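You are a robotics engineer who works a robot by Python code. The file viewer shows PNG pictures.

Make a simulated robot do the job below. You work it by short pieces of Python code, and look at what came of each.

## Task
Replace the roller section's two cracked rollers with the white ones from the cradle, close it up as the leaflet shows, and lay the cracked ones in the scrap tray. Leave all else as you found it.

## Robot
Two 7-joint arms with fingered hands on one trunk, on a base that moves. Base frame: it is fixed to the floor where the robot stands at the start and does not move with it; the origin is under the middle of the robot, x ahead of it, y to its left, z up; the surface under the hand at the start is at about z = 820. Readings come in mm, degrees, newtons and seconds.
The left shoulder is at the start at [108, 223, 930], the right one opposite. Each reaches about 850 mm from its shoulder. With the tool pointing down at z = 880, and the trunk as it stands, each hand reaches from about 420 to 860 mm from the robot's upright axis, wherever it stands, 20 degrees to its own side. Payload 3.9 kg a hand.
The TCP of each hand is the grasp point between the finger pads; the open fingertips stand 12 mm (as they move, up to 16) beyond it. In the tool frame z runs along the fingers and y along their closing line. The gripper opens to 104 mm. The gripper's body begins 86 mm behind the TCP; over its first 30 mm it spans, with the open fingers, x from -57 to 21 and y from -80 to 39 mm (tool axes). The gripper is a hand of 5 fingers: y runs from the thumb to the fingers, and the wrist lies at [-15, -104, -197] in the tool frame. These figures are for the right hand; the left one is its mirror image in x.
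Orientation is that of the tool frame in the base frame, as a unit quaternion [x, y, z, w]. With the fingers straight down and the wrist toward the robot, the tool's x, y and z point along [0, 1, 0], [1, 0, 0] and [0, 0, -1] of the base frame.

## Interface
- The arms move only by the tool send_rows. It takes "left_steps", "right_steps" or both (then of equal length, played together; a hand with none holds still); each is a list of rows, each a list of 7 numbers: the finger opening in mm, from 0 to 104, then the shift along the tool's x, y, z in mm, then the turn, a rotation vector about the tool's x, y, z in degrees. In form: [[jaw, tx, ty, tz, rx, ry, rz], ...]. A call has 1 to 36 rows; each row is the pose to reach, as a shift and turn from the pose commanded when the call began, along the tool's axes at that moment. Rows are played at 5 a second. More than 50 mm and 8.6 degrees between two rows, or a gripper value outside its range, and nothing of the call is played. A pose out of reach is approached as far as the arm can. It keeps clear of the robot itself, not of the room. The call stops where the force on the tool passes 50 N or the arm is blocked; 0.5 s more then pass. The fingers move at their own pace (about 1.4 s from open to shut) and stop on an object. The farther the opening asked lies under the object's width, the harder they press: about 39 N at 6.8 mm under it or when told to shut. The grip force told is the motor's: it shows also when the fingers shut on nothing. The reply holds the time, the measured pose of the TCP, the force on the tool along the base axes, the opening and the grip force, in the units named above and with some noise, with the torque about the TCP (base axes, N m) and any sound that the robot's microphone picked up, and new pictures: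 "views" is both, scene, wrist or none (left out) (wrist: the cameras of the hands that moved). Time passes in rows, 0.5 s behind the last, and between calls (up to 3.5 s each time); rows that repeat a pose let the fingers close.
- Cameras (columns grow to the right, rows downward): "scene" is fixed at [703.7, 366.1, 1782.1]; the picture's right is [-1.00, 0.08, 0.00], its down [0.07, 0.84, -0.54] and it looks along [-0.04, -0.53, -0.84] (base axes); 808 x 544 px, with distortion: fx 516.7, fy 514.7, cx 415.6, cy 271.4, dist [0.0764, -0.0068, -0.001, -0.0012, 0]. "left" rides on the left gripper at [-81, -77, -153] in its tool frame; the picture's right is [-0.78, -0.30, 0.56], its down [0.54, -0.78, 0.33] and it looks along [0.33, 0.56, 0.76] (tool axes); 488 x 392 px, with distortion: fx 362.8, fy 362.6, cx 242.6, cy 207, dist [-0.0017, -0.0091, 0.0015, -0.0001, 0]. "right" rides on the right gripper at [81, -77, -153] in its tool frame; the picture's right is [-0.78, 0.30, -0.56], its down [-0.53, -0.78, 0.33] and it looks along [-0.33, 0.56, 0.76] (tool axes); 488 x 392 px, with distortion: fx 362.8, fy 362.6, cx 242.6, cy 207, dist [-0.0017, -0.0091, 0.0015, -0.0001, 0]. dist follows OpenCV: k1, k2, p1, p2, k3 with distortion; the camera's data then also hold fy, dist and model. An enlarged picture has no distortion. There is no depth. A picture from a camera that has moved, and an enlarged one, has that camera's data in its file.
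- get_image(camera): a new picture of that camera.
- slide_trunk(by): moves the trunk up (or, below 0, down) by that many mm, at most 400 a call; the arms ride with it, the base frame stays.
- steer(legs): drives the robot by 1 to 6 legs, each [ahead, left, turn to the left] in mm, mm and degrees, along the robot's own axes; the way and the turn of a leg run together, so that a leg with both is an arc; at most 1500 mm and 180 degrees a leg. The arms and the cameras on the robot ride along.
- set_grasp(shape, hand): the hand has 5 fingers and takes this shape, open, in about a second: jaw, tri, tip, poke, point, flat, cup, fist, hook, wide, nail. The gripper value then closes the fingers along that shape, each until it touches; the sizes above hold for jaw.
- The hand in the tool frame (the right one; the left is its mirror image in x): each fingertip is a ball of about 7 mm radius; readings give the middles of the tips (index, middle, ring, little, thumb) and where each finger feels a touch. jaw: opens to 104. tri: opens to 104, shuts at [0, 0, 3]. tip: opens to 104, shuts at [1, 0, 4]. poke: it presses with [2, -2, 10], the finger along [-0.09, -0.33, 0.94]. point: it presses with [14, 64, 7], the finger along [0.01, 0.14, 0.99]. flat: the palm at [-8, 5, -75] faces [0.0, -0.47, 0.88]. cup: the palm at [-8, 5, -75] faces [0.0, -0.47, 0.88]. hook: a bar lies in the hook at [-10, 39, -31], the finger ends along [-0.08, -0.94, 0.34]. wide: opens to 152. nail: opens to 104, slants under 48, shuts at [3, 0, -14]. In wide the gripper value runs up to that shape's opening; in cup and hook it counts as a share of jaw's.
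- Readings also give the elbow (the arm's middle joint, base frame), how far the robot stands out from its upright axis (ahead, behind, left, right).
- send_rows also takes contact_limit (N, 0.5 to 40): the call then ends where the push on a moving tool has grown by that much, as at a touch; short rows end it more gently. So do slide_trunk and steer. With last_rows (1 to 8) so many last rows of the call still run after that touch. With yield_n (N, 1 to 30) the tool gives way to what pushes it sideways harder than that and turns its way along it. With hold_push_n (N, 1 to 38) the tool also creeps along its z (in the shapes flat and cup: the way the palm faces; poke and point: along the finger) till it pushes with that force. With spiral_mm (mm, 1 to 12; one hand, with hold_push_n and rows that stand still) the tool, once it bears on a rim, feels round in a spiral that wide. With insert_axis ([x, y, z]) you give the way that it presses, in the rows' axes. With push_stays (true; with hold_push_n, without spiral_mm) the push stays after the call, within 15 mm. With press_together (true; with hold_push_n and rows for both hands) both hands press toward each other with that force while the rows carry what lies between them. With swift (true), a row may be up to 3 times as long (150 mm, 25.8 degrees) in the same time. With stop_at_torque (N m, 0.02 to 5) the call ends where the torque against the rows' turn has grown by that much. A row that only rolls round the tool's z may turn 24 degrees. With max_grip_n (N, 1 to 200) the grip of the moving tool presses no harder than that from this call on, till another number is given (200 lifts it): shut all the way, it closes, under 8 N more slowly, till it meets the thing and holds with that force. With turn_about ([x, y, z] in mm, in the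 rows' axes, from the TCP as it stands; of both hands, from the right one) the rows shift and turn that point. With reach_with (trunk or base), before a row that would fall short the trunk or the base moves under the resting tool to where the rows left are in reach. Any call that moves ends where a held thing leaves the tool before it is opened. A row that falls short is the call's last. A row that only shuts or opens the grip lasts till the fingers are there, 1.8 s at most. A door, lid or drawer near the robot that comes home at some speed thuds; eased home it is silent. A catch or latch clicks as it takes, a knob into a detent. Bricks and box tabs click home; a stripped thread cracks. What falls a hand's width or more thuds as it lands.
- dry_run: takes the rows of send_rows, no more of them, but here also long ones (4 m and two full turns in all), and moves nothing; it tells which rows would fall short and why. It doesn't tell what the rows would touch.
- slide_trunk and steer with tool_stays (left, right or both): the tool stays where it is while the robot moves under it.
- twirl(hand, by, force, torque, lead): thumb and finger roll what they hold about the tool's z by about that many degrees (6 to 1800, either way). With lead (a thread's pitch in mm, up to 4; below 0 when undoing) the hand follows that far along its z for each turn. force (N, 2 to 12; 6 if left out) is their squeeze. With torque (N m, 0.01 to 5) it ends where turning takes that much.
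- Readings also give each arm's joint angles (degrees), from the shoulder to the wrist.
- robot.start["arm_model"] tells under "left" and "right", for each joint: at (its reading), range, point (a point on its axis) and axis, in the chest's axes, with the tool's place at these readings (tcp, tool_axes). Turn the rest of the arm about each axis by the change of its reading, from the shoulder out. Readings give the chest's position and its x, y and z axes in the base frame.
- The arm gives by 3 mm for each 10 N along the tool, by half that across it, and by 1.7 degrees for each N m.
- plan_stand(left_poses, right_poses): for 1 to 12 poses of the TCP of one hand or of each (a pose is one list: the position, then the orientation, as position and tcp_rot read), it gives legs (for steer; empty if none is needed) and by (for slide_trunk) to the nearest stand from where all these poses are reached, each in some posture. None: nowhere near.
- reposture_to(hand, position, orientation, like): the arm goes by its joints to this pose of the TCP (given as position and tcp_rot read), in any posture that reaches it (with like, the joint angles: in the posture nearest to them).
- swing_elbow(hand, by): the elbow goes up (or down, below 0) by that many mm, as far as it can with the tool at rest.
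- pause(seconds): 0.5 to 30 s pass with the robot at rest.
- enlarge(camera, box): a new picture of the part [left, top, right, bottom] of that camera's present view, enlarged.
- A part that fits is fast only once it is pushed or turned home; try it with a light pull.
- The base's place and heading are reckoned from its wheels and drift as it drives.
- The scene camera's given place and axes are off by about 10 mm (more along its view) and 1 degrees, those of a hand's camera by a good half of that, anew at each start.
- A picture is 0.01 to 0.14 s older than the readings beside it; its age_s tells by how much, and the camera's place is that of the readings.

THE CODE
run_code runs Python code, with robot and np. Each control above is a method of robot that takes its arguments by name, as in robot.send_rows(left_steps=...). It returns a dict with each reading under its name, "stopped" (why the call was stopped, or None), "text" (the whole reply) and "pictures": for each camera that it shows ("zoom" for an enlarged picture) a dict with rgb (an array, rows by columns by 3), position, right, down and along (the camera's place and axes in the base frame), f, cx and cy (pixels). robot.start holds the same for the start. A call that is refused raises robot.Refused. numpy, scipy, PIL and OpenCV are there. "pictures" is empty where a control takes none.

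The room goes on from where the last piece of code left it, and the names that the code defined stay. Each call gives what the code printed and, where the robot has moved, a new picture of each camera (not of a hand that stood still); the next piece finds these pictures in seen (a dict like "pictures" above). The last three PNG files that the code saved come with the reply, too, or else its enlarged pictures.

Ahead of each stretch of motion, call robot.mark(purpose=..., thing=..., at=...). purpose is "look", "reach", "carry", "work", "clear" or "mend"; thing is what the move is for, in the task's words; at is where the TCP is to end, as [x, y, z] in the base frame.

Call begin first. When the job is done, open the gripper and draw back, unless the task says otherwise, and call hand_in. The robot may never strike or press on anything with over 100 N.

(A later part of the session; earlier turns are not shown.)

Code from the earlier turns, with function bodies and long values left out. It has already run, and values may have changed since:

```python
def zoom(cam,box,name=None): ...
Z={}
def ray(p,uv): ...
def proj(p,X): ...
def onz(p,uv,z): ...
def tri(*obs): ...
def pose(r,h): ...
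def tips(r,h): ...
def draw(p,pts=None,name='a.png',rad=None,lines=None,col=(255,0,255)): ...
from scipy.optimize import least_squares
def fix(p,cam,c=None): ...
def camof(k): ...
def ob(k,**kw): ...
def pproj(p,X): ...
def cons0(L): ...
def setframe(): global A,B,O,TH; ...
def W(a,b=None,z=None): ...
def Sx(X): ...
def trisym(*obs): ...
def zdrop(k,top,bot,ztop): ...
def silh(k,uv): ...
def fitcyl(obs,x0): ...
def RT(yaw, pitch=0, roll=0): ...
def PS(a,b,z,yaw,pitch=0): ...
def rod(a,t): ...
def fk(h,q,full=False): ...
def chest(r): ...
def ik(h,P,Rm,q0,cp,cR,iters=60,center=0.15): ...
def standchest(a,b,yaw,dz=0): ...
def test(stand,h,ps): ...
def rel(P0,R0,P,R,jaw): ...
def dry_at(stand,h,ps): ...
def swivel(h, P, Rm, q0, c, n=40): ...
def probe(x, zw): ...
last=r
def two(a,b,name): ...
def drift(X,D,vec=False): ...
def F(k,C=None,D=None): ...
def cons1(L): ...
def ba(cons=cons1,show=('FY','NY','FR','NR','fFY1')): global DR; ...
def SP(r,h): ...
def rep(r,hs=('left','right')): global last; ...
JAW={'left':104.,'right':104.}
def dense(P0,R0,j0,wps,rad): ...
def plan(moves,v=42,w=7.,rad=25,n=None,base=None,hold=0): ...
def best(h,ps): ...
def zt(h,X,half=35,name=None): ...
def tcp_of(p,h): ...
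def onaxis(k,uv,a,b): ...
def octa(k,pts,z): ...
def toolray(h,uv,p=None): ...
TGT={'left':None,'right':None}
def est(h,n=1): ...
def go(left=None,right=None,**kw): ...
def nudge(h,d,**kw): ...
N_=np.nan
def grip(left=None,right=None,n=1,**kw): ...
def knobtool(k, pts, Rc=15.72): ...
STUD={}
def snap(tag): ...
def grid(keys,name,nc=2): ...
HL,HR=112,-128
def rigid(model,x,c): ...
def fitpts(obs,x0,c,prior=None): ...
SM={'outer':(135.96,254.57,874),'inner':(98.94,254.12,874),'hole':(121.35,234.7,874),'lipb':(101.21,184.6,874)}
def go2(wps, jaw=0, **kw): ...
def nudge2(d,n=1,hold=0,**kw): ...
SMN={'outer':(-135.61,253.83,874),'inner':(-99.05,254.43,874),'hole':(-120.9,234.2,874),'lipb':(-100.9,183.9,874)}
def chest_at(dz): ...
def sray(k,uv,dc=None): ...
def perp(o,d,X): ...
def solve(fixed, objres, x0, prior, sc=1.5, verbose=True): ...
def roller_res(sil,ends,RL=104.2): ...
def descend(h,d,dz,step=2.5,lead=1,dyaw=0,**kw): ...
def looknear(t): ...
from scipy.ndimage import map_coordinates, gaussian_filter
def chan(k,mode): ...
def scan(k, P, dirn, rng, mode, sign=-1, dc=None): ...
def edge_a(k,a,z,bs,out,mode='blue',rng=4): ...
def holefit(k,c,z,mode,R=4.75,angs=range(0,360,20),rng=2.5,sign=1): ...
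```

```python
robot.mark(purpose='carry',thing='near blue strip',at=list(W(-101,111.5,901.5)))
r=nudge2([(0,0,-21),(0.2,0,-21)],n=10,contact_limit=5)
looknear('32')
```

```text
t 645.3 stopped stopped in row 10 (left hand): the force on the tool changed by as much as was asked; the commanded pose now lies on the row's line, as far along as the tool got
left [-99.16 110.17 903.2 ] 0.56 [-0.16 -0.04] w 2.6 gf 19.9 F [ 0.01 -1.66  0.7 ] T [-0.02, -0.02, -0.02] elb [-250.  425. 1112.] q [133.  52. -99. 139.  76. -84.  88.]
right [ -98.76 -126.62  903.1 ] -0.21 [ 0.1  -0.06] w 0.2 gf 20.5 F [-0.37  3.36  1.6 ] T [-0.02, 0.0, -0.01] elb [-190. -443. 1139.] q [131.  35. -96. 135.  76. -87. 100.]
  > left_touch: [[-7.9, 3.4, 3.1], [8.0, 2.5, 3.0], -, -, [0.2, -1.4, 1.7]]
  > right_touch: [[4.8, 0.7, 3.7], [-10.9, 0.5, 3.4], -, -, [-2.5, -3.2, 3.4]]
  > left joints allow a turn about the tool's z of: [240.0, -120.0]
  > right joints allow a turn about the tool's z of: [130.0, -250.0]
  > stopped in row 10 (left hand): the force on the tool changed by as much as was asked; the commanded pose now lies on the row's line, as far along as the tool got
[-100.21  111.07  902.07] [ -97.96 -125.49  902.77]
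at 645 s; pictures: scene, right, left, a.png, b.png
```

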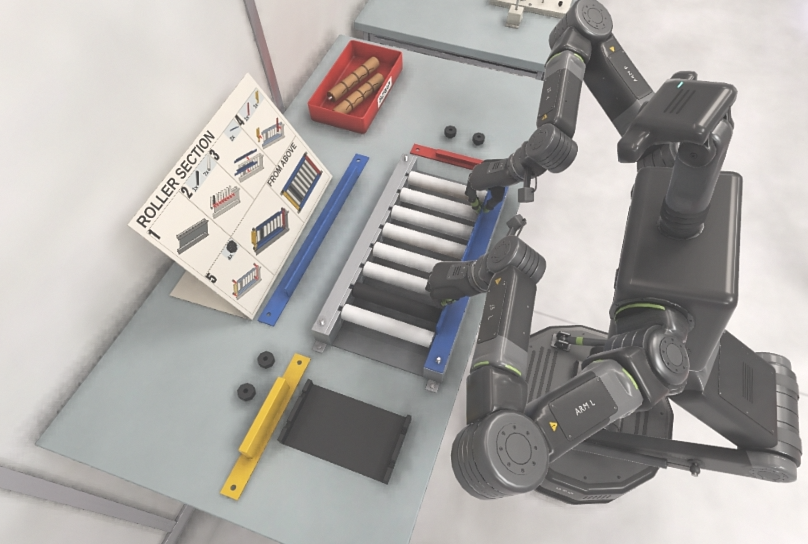

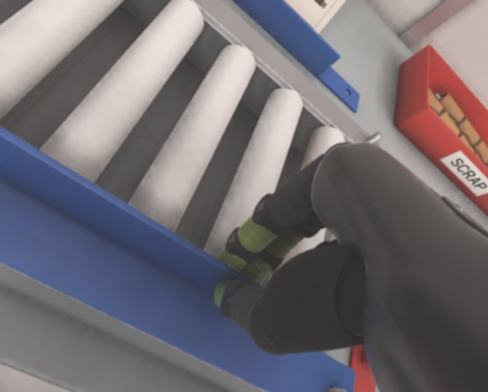

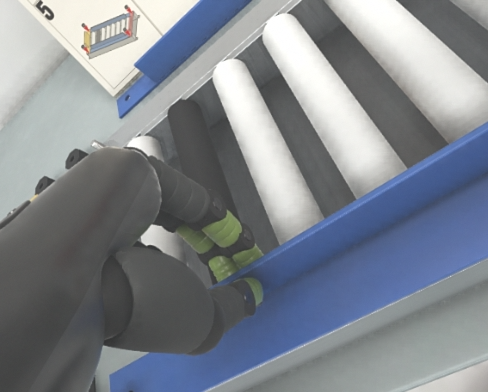

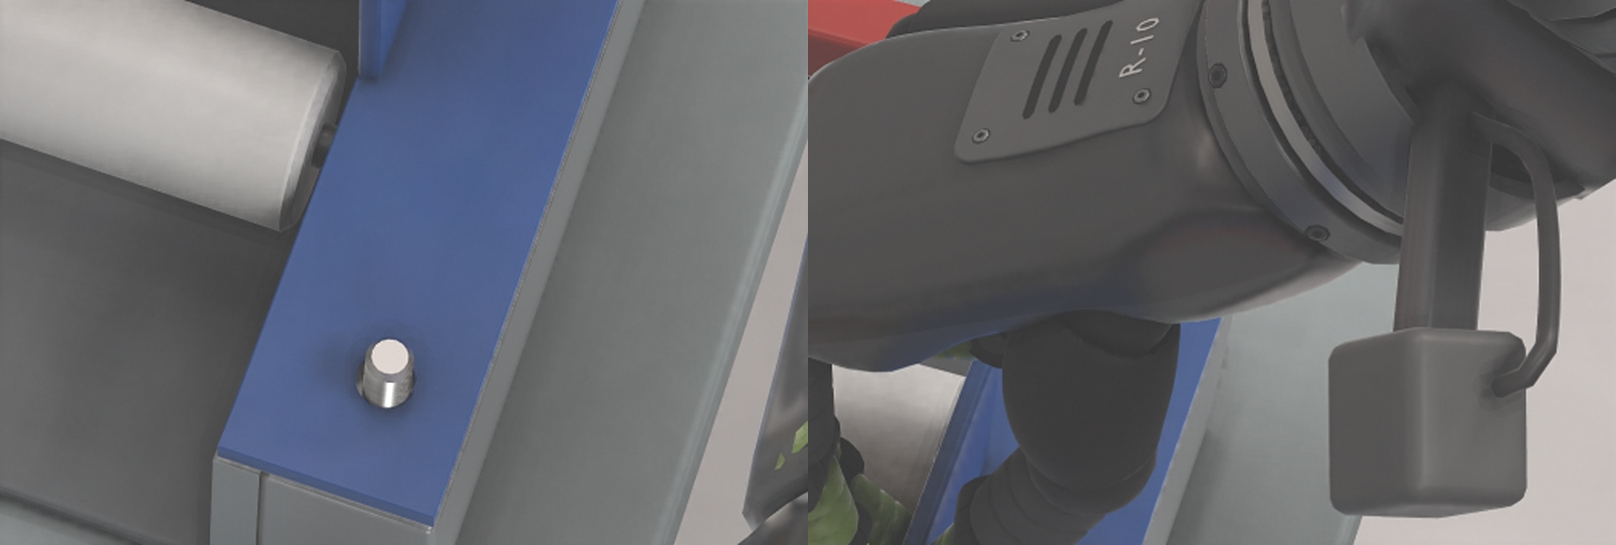

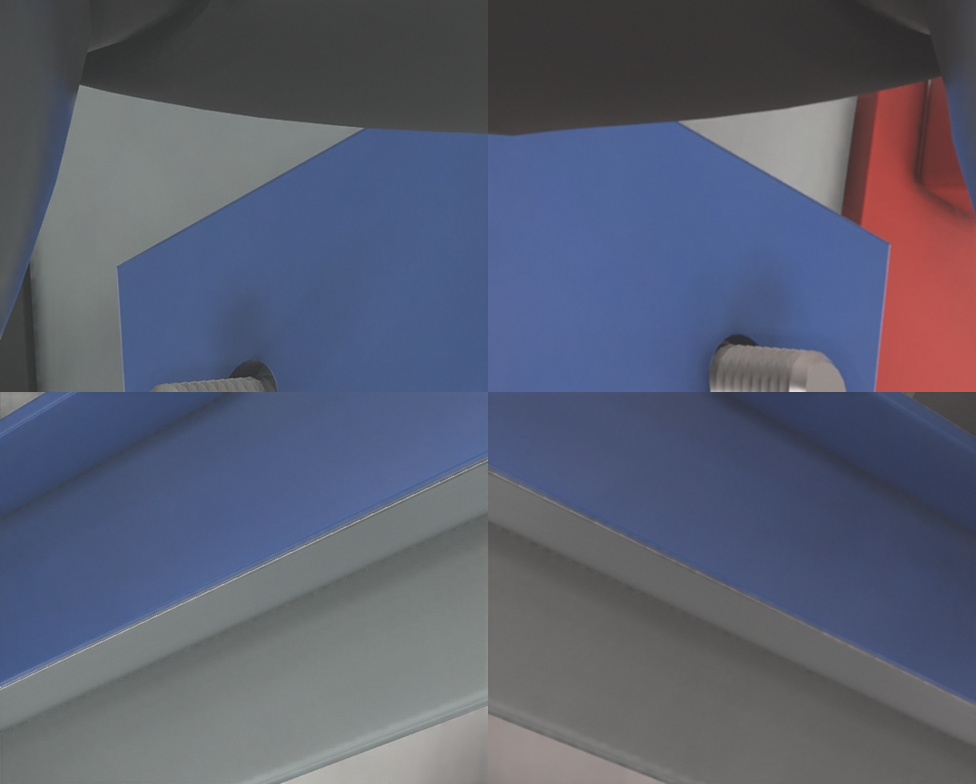

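```python
robot.mark(purpose='clear',thing='near blue strip',at=list(W(-100,111,930)))
grip(18,18)
robot.mark(purpose='reach',thing='far blue strip',at=list(W(231,HL,851)))
r=go(left=[(N_,N_,958,None,18),(231.3,112.6,945,(0,6),18),(231.3,112.6,851,(0,6),16)],right=[(N_,N_,958,None,18),(230.8,-127.4,945,(0,6),18),(230.8,-127.4,851,(0,6),16)],rad=28,v=36,hold=1)
Z['s33y']=zoom('scene',[245,290,335,350]);Z['s33r']=zoom('scene',[462,160,532,207]);grid(['s33y','s33r'],'a.png')
print(Sx(est('left')[0]),Sx(est('right')[0]))
```

```text
t 648.5 stopped None
left [-97.93 111.08 900.2 ] 0.46 [-0.16 -0.04] w 19.7 gf 0.0 F [-0.58  0.06 -0.1 ] T [-0.01, 0.02, -0.02] elb [-254.  426. 1114.] q [ 132.   52. -100.  139.   75.  -84.   88.]
right [ -99.35 -127.01  902.1 ] -0.21 [ 0.1  -0.06] w 18.9 gf 0.0 F [-0.29  0.86  0.2 ] T [0.02, -0.03, -0.03] elb [-187. -443. 1136.] q [130.  35. -97. 135.  76. -87. 100.]
  > left_mean force: [-0.35, -0.07, 0.2]
  > right_mean force: [0.2, 0.19, -0.27]
  > left joints allow a turn about the tool's z of: [240.0, -120.0]
  > right joints allow a turn about the tool's z of: [130.0, -250.0]
t 652.1 stopped None
left [231.67 110.84 855.3 ] -0.39 [ 6.1  -0.23] w 15.4 gf 0.0 F [ 0.48 -0.32  0.  ] T [-0.01, 0.01, 0.03] elb [-144.  303. 1059.] q [ 112.   26. -103.   67.   69.  -54.   51.]
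right [ 227.77 -127.63  850.3 ] 0.36 [5.68 0.21] w 17.5 gf 0.0 F [-1.05 -0.83  0.4 ] T [0.0, 0.01, 0.02] elb [-121. -349. 1055.] q [ 111.   17. -100.   64.   66.  -58.   57.]
  > left joints allow a turn about the tool's z of: [70.0, -70.0]
  > right joints allow a turn about the tool's z of: [60.0, -70.0]
[231.12 111.11 854.24] [ 229.29 -127.26  850.04]
at 652 s; pictures: scene, right, left, a.png
```

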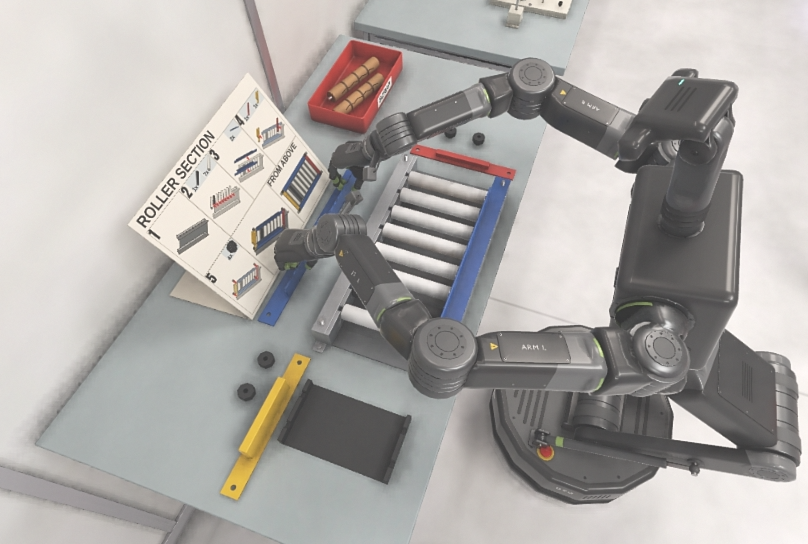

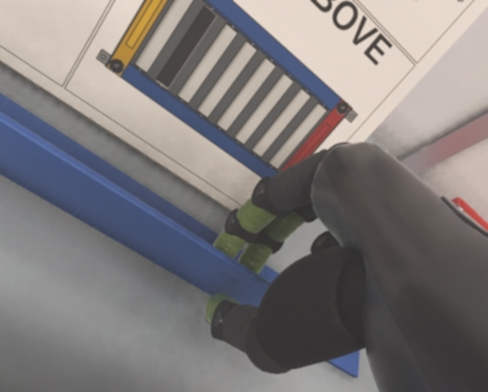

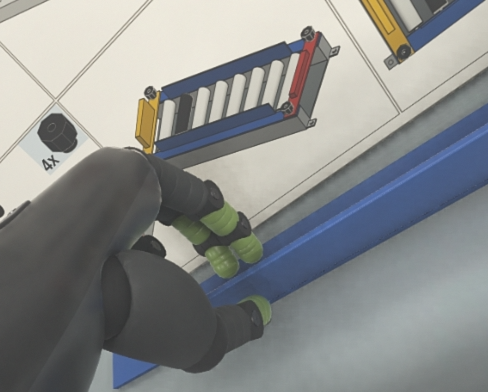

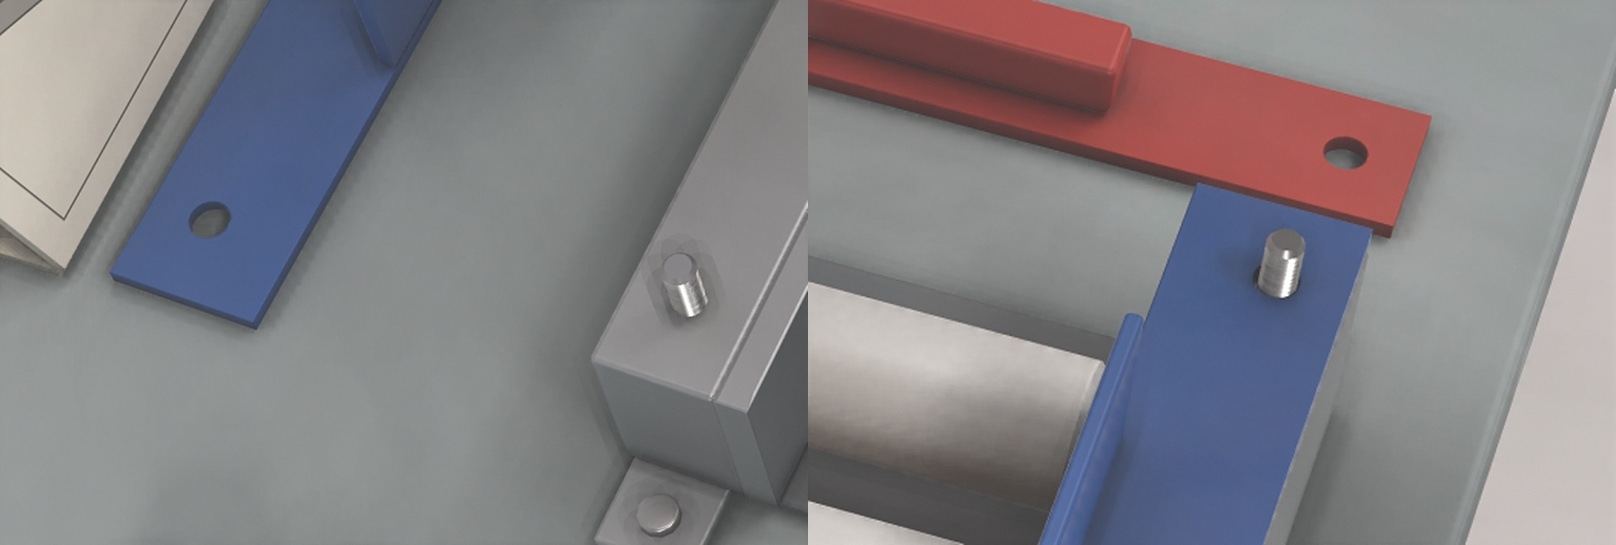

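```python
r=nudge2([(0,0.5,-4),(2,0,0.5)],n=1)
TGT['left']=TGT['right']=None
r=grip(0,0,max_grip_n=20)
eL,eR=Sx(est('left')[0]),Sx(est('right')[0]);print(eL,eR)
Z['s34y']=zoom('scene',[245,290,335,350]);hy=holefit('s34y',(251,235.5),823.8,'blue')[0];print(hy)
dY=STUD['FY'][:2]-hy;dR=STUD['FR'][:2]-np.array([250.0,-234.25]);print(dY,dR)
db=dY[1];daL=dY[0]+(dR[0]-dY[0])*(234.5-112)/469;daR=dY[0]+(dR[0]-dY[0])*(234.5+128)/469
robot.mark(purpose='carry',thing='far blue strip',at=list(W(101.5,111,901)))
r=go(left=[(N_,N_,938,None,0),(eL[0]+daL,eL[1]+db,938,None,0),(eL[0]+daL,eL[1]+db,eL[2]+70,None,0)],right=[(N_,N_,938,None,0),(eR[0]+daR,eR[1]+db,938,None,0),(eR[0]+daR,eR[1]+db,eR[2]+70,None,0)],rad=20,v=30,hold=1)
def lookfar(t):
    Z['s'+t+'y']=zoom('scene',[297,290,367,337]);Z['s'+t+'r']=zoom('scene',[365,145,435,202]);grid(['s'+t+'y','s'+t+'r'],'a.png')
    Z['r'+t+'a']=zoom('right',[285,325,375,392]);Z['r'+t+'b']=zoom('right',[0,90,240,330]);Z['l'+t+'a']=zoom('left',[85,325,175,392]);Z['l'+t+'b']=zoom('left',[248,90,488,330])
    grid(['l'+t+'a','r'+t+'a','l'+t+'b','r'+t+'b'],'b.png');print(Sx(est('left')[0]),Sx(est('right')[0]))
lookfar('35')
```

```text
t 652.6 stopped None
left [232.27 111.9  850.5 ] -0.4 [ 6.16 -0.14] w 15.4 gf 0.1 F [0.59 0.39 0.1 ] T [0.01, 0.02, 0.02] elb [-144.  306. 1058.] q [ 112.   26. -103.   67.   69.  -54.   51.]
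right [ 230.98 -126.01  850.3 ] 0.36 [5.68 0.21] w 17.5 gf 0.1 F [ 0.49  0.12 -0.4 ] T [0.01, -0.04, 0.0] elb [-122. -346. 1055.] q [ 111.   17. -100.   63.   66.  -58.   56.]
  > left joints allow a turn about the tool's z of: [70.0, -70.0]
  > right joints allow a turn about the tool's z of: [60.0, -70.0]
t 654.3 stopped None
left [232.33 112.26 850.1 ] -0.15 [6.03 0.1 ] w 0.1 gf 20.4 F [-0.02  1.21  0.  ] T [0.0, 0.0, 0.01] elb [-144.  306. 1058.] q [ 112.   26. -103.   67.   69.  -54.   51.]
right [ 232.49 -128.5   851.1 ] 0.26 [5.68 0.21] w 0.0 gf 20.0 F [ 1.71 -1.29  0.8 ] T [-0.04, 0.02, -0.14] elb [-120. -347. 1056.] q [ 111.   17. -100.   63.   66.  -58.   56.]
  > left_mean force: [0.13, 0.17, 0.22]
  > left_touch: [[-10.5, 1.2, 3.5], [11.4, 0.8, 2.8], -, -, [-0.4, -2.8, 4.2]]
  > right_mean force: [0.05, -0.15, 0.11]
  > right_touch: [[13.4, 0.3, 3.8], [-9.5, 0.0, 3.1], -, -, [0.4, -3.6, 2.4]]
  > left joints allow a turn about the tool's z of: [70.0, -70.0]
  > right joints allow a turn about the tool's z of: [60.0, -70.0]
[232.19 112.34 849.41] [ 232.67 -128.09  850.51]
[250.17 235.53]
[-129.1    -1.08] [-128.59   -0.76]
t 656.9 stopped None
left [101.99 111.36 919.7 ] -0.14 [ 6.06 -0.06] w 0.1 gf 20.2 F [-0.52 -1.24 -2.2 ] T [0.01, 0.04, 0.05] elb [-198.  374. 1104.] q [ 125.   41. -102.  102.   68.  -69.   67.]
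right [ 105.1  -127.91  918.6 ] 0.66 [5.7  0.48] w 0.0 gf 20.3 F [-0.06  1.08 -1.6 ] T [-0.02, 0.01, 0.0] elb [-163. -412. 1109.] q [ 124.   30. -100.   98.   67.  -72.   73.]
  > left_touch: [[-9.1, 1.8, 3.3], [8.7, 1.7, 3.2], -, -, [-0.5, -1.0, 3.7]]
  > right_touch: [[3.9, 1.8, 3.0], [-9.4, 0.5, 3.5], -, -, [-0.9, -2.6, 3.5]]
  > left joints allow a turn about the tool's z of: [140.0, -140.0]
  > right joints allow a turn about the tool's z of: [120.0, -140.0]
[101.99 111.3  919.06] [ 104.89 -127.83  919.14]
at 657 s; pictures: scene, right, left, a.png, b.png
```

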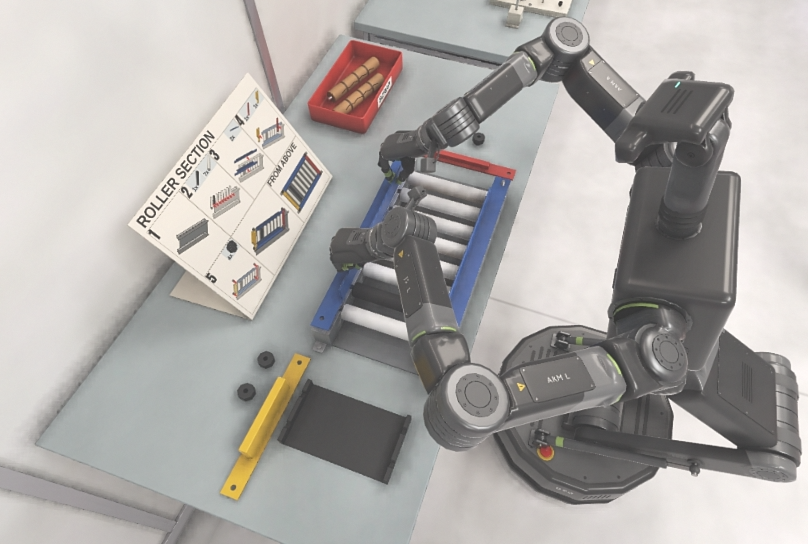

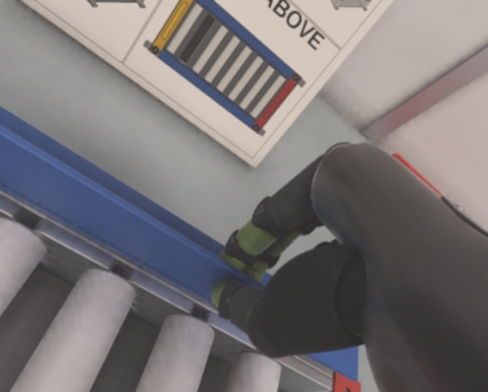

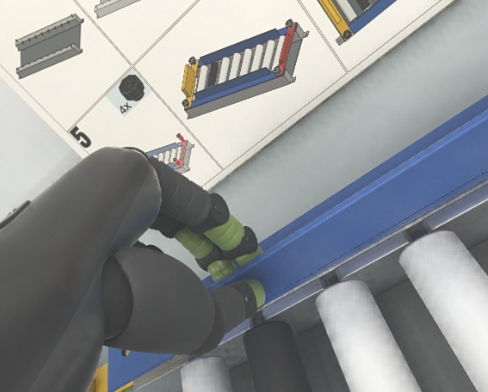

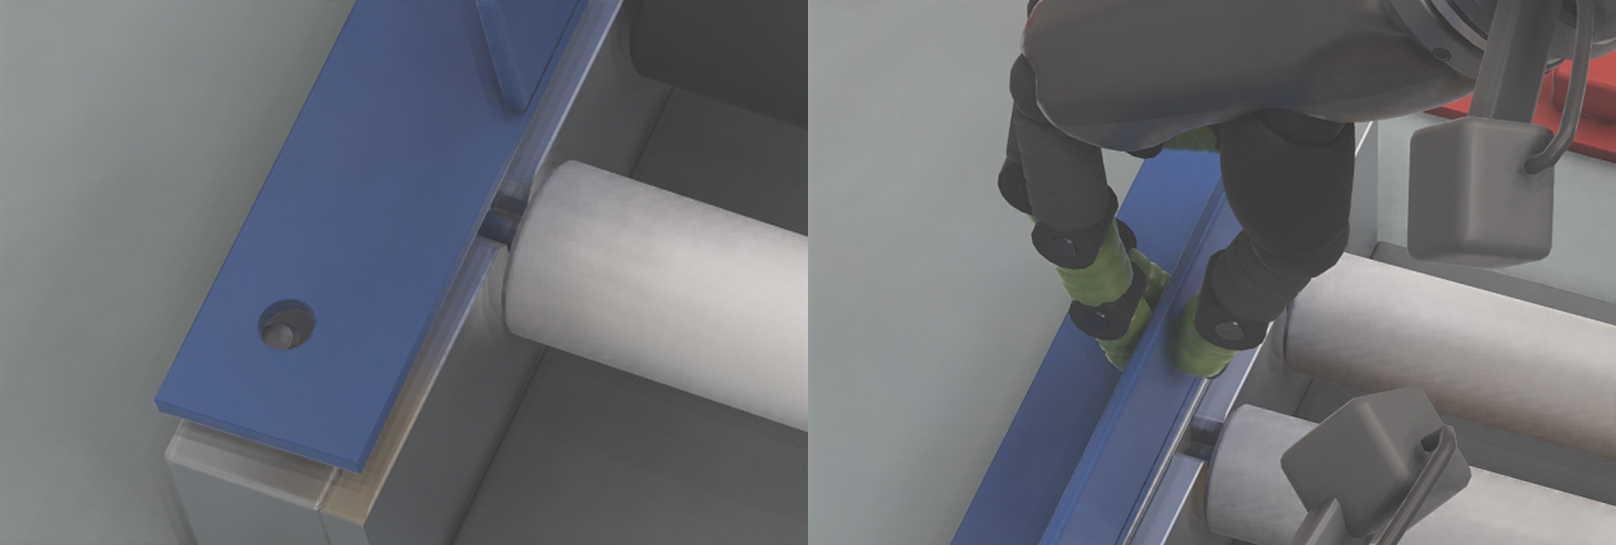

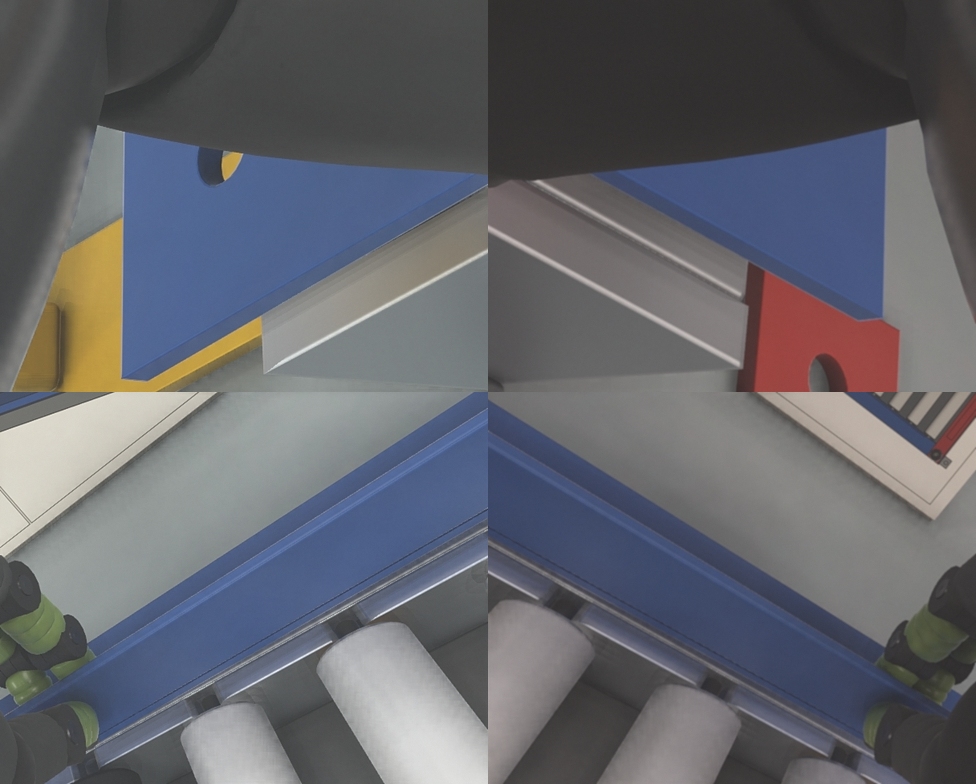

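```python
def fl(x): return [(b,float(a)) for b,a in x]
print('seated outer',fl(edge_a('sA2',136,873.8,range(190,251,30),1)),fl(edge_a('sC2',136,873.8,range(-250,-150,30),1)))
print('seated inner',fl(edge_a('sA2',99,869.8,range(205,251,15),-1)),fl(edge_a('sC2',99,869.8,range(-250,-200,15),-1)))
print('seated hole',holefit('sA2',(121.3,234.6),873.8,'blue',angs=range(30,190,15)))
zt_=893.0
print('now outer',fl(edge_a('s35y',136,zt_,range(190,251,30),1)),fl(edge_a('s35r',136,zt_,[-205,-195,-185,-135,-115,-95],1)))
print('now inner',fl(edge_a('s35y',99,zt_-4,range(205,251,15),-1)),fl(edge_a('s35r',99,zt_-4,[-120,-105,-90],-1)))
print('hole',holefit('s35y',(120.5,234.3),zt_,'blue'),STUD['FY'])
print(fitpts([('s35y',SM['outer'],(156,402)),('s35y',SM['inner'],(360,462)),('s35y',SM['hole'],(286.5,325)),('s35y',SM['lipb'],(514,110))],np.array([0,0,19.3,0,0,0.]),np.array([101.1,0,897.5]),np.array([2,2,1,.3,20,.3])))
```

```text
seated outer [(190, 136.41), (220, 136.43), (250, 136.5)] [(-250, 136.37), (-220, 136.36), (-190, 136.36), (-160, 136.37)]
seated inner [(205, 99.59), (220, 99.57), (235, 99.57), (250, 99.58)] [(-250, 99.6), (-235, 99.58), (-220, 99.57), (-205, 100.71)]
seated hole (array([121.49, 234.65]), np.float64(0.013549491096306987), 11)
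now outer [(190, 133.89), (220, 133.53), (250, 133.16)] [(-195, 139.08), (-185, 138.96), (-135, 138.28), (-115, 138.04), (-95, 137.75)]
now inner [(205, 98.3), (220, 96.9), (235, 96.66), (250, 96.43)] [(-120, 101.54), (-105, 101.34), (-90, 101.16)]
hole (array([118.49, 234.15]), np.float64(0.03936121363827105), 18) [121.07 234.45 886.4 ]
(array([ 0.61, -0.9 , 19.48, -0.12,  3.  ,  0.48]), array([0.78, 0.51, 0.94, 0.28, 1.05, 0.21]), array([ 0.09, -0.06, -0.28, -0.08, -0.09,  0.03,  0.29,  0.13,  0.08, -0.11,  0.05, -0.1 ,  0.04,  0.4 ]))
at 657 s; pictures: none, as the robot has not moved
```

```python
def nudge2(d,n=1,hold=0,dyaw=0,**kw):
    rows={}
    for i,h in enumerate(('left','right')):
        dd=np.array(d[i] if np.ndim(d)==2 else d,float)
        P,R=pose(last,h);t=R.inv().apply(dd[0]*A+dd[1]*B+np.array([0,0,dd[2]]));rv=R.inv().apply([0,0,dyaw])
        rr=[[float(JAW[h])]+[float(x) for x in t*(k+1)/n]+[float(x) for x in rv*(k+1)/n] for k in range(n)];rows[h+'_steps']=rr+[rr[-1]]*hold
        if TGT[h] is not None: TGT[h]=TGT[h]+dd[0]*A+dd[1]*B+np.array([0,0,dd[2]])
    r=rep(robot.send_rows(**rows,**kw))
    if r['stopped']: TGT['left']=TGT['right']=None
    return r
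r=nudge2([(1.15,0.3,-0.8),(-1.85,0.3,0)],n=1,hold=1,dyaw=-0.7)
lookfar('36');zt_=892.5
print('now outer',fl(edge_a('s36y',136,zt_,range(190,251,30),1)),fl(edge_a('s36r',136,zt_,[-205,-195,-185,-135,-115,-95],1)))
print('hole',holefit('s36y',(121,234.3),zt_,'blue'),STUD['FY'])
```

```text
t 657.3 stopped None
left [103.68 110.6  918.9 ] -0.72 [ 5.97 -0.03] w 0.1 gf 19.9 F [ 0.55 -1.18 -0.6 ] T [-0.01, 0.0, 0.01] elb [-198.  378. 1104.] q [ 125.   41. -102.  102.   68.  -69.   66.]
right [ 104.06 -126.63  919.5 ] -0.42 [5.59 0.23] w 0.0 gf 20.4 F [-0.21  0.68 -1.5 ] T [0.04, -0.02, -0.03] elb [-161. -412. 1109.] q [ 124.   30. -100.   98.   67.  -73.   74.]
  > left_touch: [[-9.0, 1.1, 3.5], [9.5, 1.4, 2.9], -, -, [0.1, -1.9, 3.1]]
  > right_touch: [[3.7, 0.5, 2.4], [-9.0, 0.8, 3.1], -, -, [-1.1, -3.0, 3.2]]
  > left joints allow a turn about the tool's z of: [140.0, -140.0]
  > right joints allow a turn about the tool's z of: [120.0, -140.0]
[103.72 111.   918.3 ] [ 103.03 -127.49  919.21]
now outer [(190, 135.87), (220, 135.82), (250, 135.77)] [(-195, 136.98), (-185, 136.93), (-135, 136.82), (-115, 136.77), (-95, 136.69)]
hole (array([120.96, 234.52]), np.float64(0.03415542961653806), 18) [121.07 234.45 886.4 ]
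at 657 s; pictures: scene, a.png, b.png
```

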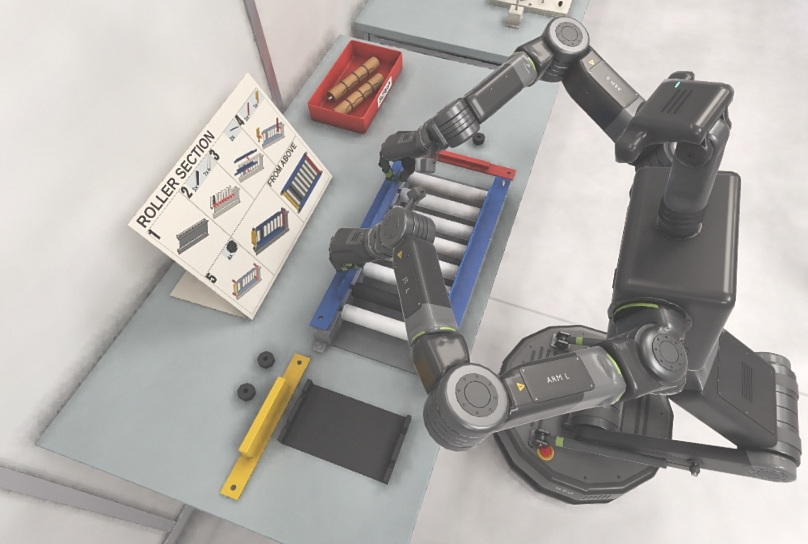

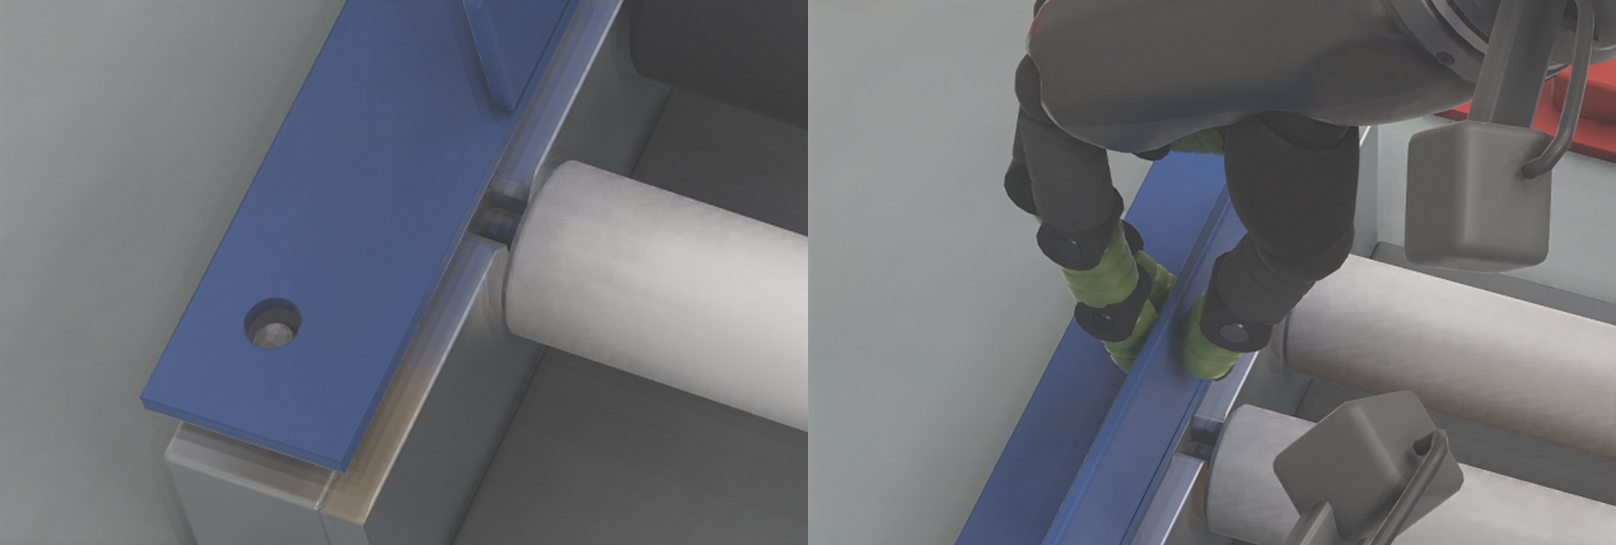

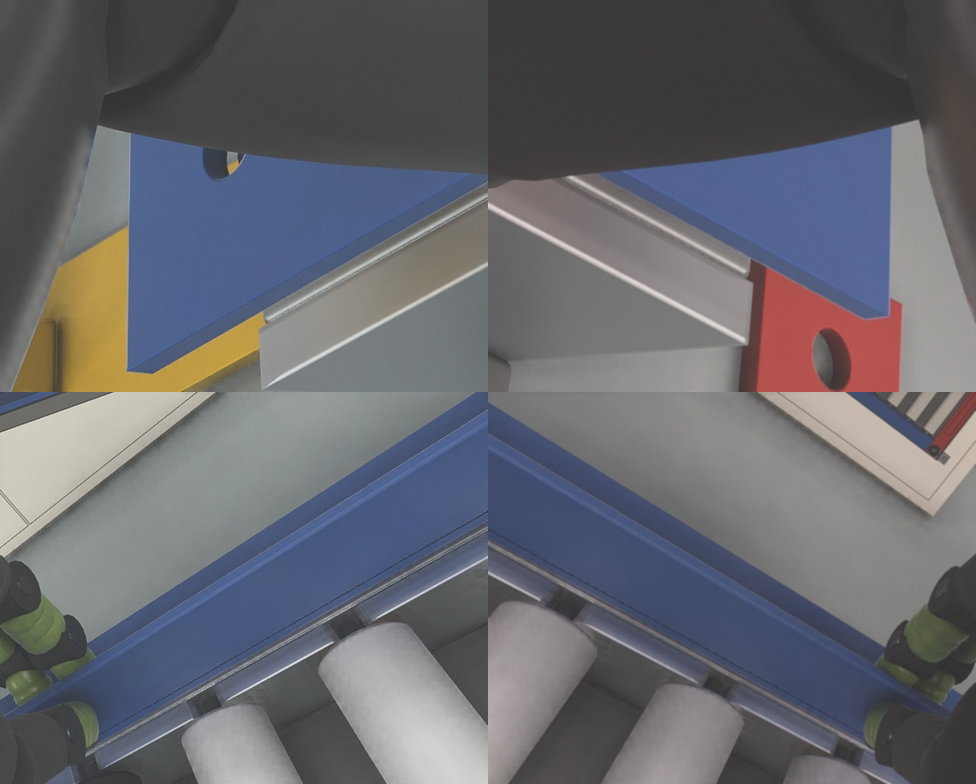

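```python
def descend2(d,dz,step=2.2,**kw):
    rows={}
    zs=[0.]+list(-np.linspace(0,dz,int(np.ceil(dz/step))+1)[1:])
    for i,h in enumerate(('left','right')):
        P,R=pose(last,h);rows[h+'_steps']=[[float(JAW[h])]+[float(t) for t in R.inv().apply(d[i][0]*A+d[i][1]*B+np.array([0,0,z]))]+[0.,0.,0.] for z in zs];TGT[h]=None
    return rep(robot.send_rows(**rows,**kw))
robot.mark(purpose='carry',thing='far blue strip',at=list(W(103,111,900)))
r=descend2([(-0.1,0),(-0.5,0)],21,contact_limit=5)
lookfar('37')
```

```text
t 658.8 stopped stopped in row 5 (left hand): the force on the tool changed by as much as was asked; the commanded pose now lies on the row's line, as far along as the tool got
left [103.34 111.55 916.9 ] -0.83 [6.25 0.19] w 0.1 gf 19.9 F [ 0.45 -1.67 -1.1 ] T [0.01, 0.01, 0.04] elb [-197.  378. 1102.] q [ 124.   41. -101.  102.   67.  -68.   66.]
right [ 100.32 -127.84  917.2 ] -0.42 [5.59 0.23] w 0.0 gf 19.8 F [-0.59  1.49 -0.8 ] T [0.04, -0.02, 0.03] elb [-160. -414. 1108.] q [ 124.   30. -100.   99.   67.  -73.   75.]
  > left_touch: [[-9.0, 2.5, 3.4], [10.2, 1.5, 2.6], -, -, [0.3, -1.7, 2.6]]
  > right_touch: [[4.2, 1.1, 3.4], [-10.0, 1.0, 2.8], -, -, [-1.0, -2.6, 2.5]]
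  > left joints allow a turn about the tool's z of: [140.0, -140.0]
  > right joints allow a turn about the tool's z of: [120.0, -140.0]
  > stopped in row 5 (left hand): the force on the tool changed by as much as was asked; the commanded pose now lies on the row's line, as far along as the tool got
[103.43 110.76 915.94] [ 100.67 -127.1   916.23]
at 659 s; pictures: scene, right, a.png, b.png
```

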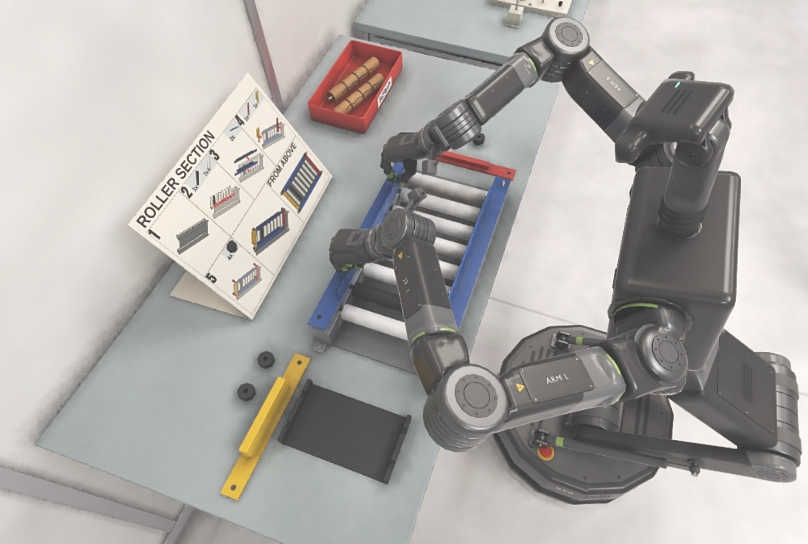

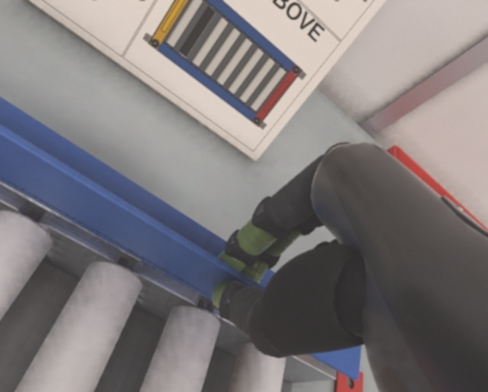

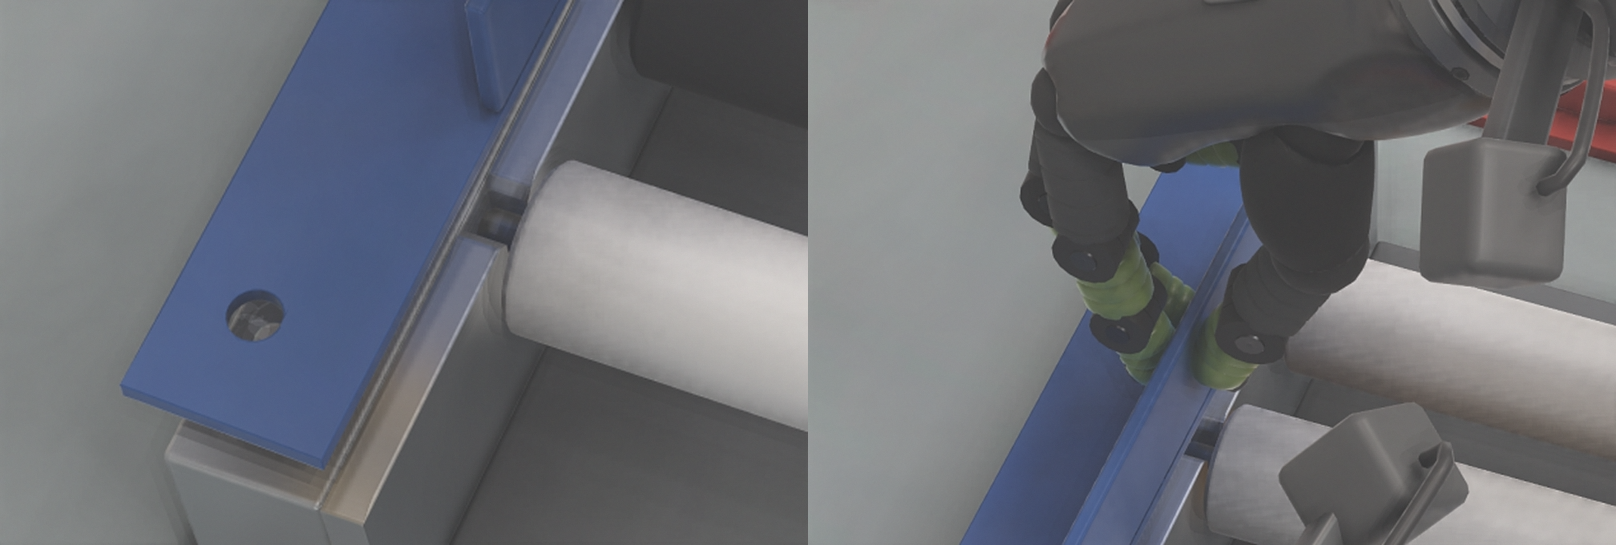

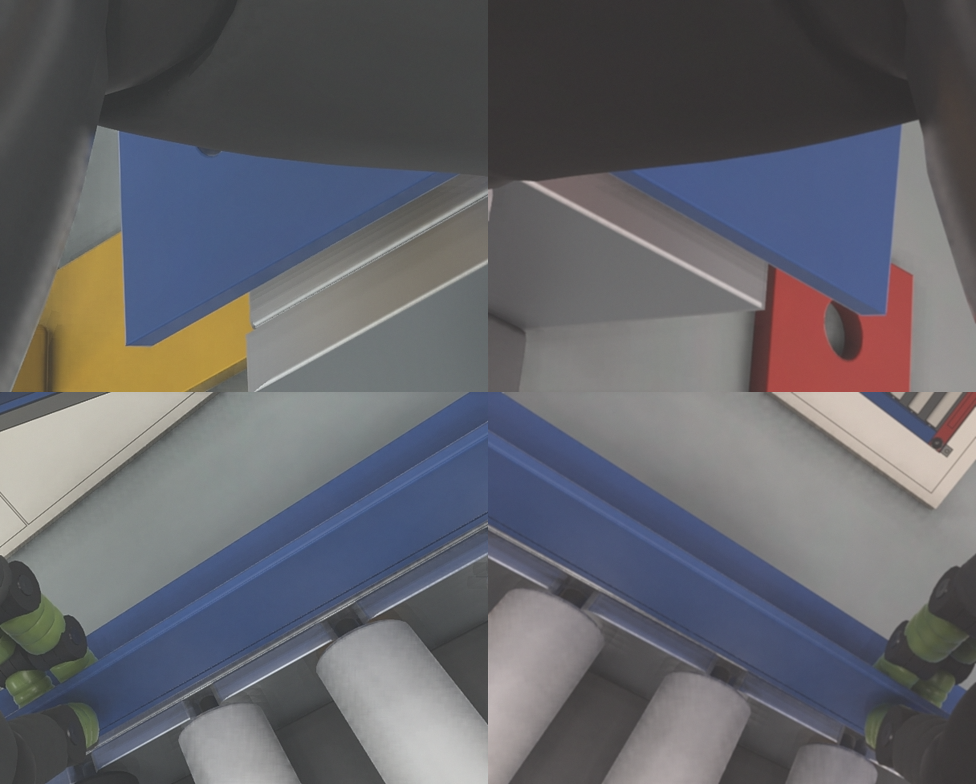

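```python
zt_=890.6
print('now outer',fl(edge_a('s37y',140,zt_,range(190,251,30),1,rng=5)),fl(edge_a('s37r',135,zt_,[-195,-185,-135,-115,-95],1,rng=5)))
print('now inner',fl(edge_a('s37y',103,zt_-4,range(205,251,15),-1)),fl(edge_a('s37r',99,zt_-4,[-120,-105,-90],-1)))
print('hole',holefit('s37y',(125,234.3),zt_,'blue'),STUD['FY'])
print(fitpts([('s37y',SM['outer'],(121,385)),('s37y',SM['inner'],(323,461)),('s37y',SM['hole'],(255,316)),('s37y',SM['lipb'],(494,112))],np.array([0,0,16,0,0,0.]),np.array([101.1,0,897.5]),np.array([3,2,1,.3,20,1])))
Z['s37m']=zoom('scene',[310,260,380,320],'a.png')
```

```text
now outer [(190, 139.75), (220, 140.17), (250, 140.6)] [(-195, 134.71), (-185, 134.84), (-135, 135.48), (-115, 135.74), (-95, 136.01)]
now inner [(205, 103.62), (220, 103.77), (235, 102.99), (250, 103.2)] [(-120, 98.57), (-105, 98.65)]
hole (array([125.06, 233.43]), np.float64(0.039802396890023406), 18) [121.07 234.45 886.4 ]
(array([-2.65, -0.35, 16.36, -0.  , -2.65, -1.19]), array([0.95, 0.52, 0.94, 0.29, 1.27, 0.29]), array([ 0.14, -0.01,  0.12, -0.19, -0.04, -0.02, -0.24,  0.23, -0.22, -0.04,  0.09, -0.  , -0.03, -0.3 ]))
at 659 s; pictures: a.png
```

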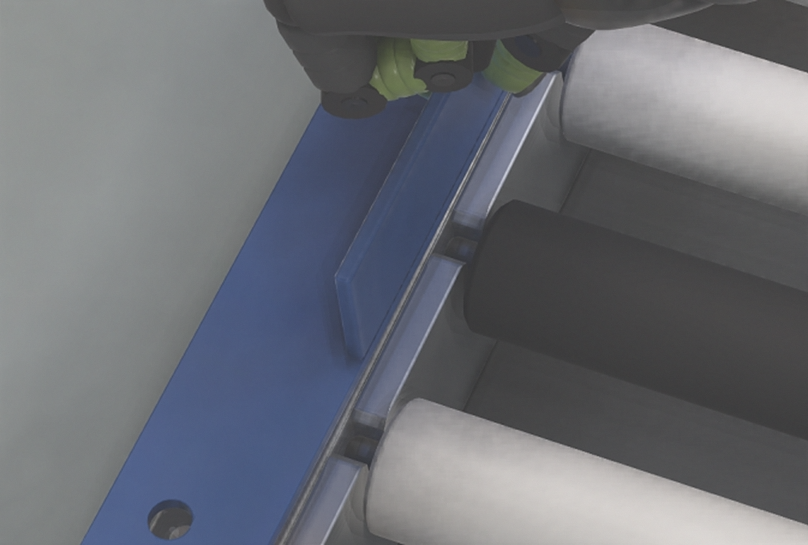

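```python
robot.mark(purpose='mend',thing='far blue strip',at=list(W(102,111,917.5)))
r=nudge2([(-1.5,0.6,1.5),(1.0,0.6,1.5)],n=1,hold=2,dyaw=0.5)
lookfar('38');zt_=892.
def farmeas(t,zt_):
    oy=fl(edge_a('s'+t+'y',137,zt_,range(190,251,30),1,rng=5));orr=fl(edge_a('s'+t+'r',136.5,zt_,[-195,-185,-135,-115,-95],1,rng=5))
    P=np.array(oy+orr);c=np.polyfit(P[:,0],P[:,1],1);h=holefit('s'+t+'y',(np.polyval(c,234.5)-15.1,234.2),zt_,'blue')
    off=np.polyval(c,234.5)-h[0][0];print('fit res',np.abs(np.polyval(c,P[:,0])-P[:,1]).max(),'edge-hole',off,'hole fit',h[1:])
    eY=h[0]-STUD['FY'][:2];eR=np.polyval(c,-235)-off-STUD['FR'][0];print('error yellow',eY,'red a',eR);return eY,eR
farmeas('38',zt_)
```

```text
t 659.6 stopped None
left [102.21 112.79 917.5 ] -0.3 [ 6.16 -0.13] w 0.1 gf 20.3 F [ 0.36 -1.93 -2.3 ] T [0.02, 0.04, 0.01] elb [-196.  378. 1101.] q [ 124.   41. -101.  102.   67.  -69.   67.]
right [ 102.86 -128.08  918.7 ] -0.16 [5.64 0.34] w 0.0 gf 20.3 F [-0.05  1.75 -1.1 ] T [0.01, 0.02, -0.03] elb [-160. -414. 1108.] q [ 124.   30. -100.   98.   67.  -73.   74.]
  > left_mean force: [-0.97, -1.45, -1.65]
  > left_touch: [[-7.0, 2.1, 2.5], [7.4, 1.8, 3.3], -, -, [-1.1, -2.8, 3.4]]
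  > right_mean force: [0.92, 1.35, -1.56]
  > right_touch: [[3.5, 0.9, 4.5], [-8.5, 0.4, 3.0], -, -, [0.0, -2.6, 3.0]]
  > left joints allow a turn about the tool's z of: [140.0, -140.0]
  > right joints allow a turn about the tool's z of: [120.0, -140.0]
[101.59 112.66 917.14] [ 102.57 -126.92  918.36]
fit res 0.02913096946093674 edge-hole 15.102852201259424 hole fit (np.float64(0.01093265735233917), 18)
error yellow [-0.55 -0.18] red a -0.7475756464846341
at 660 s; pictures: scene, a.png, b.png
```

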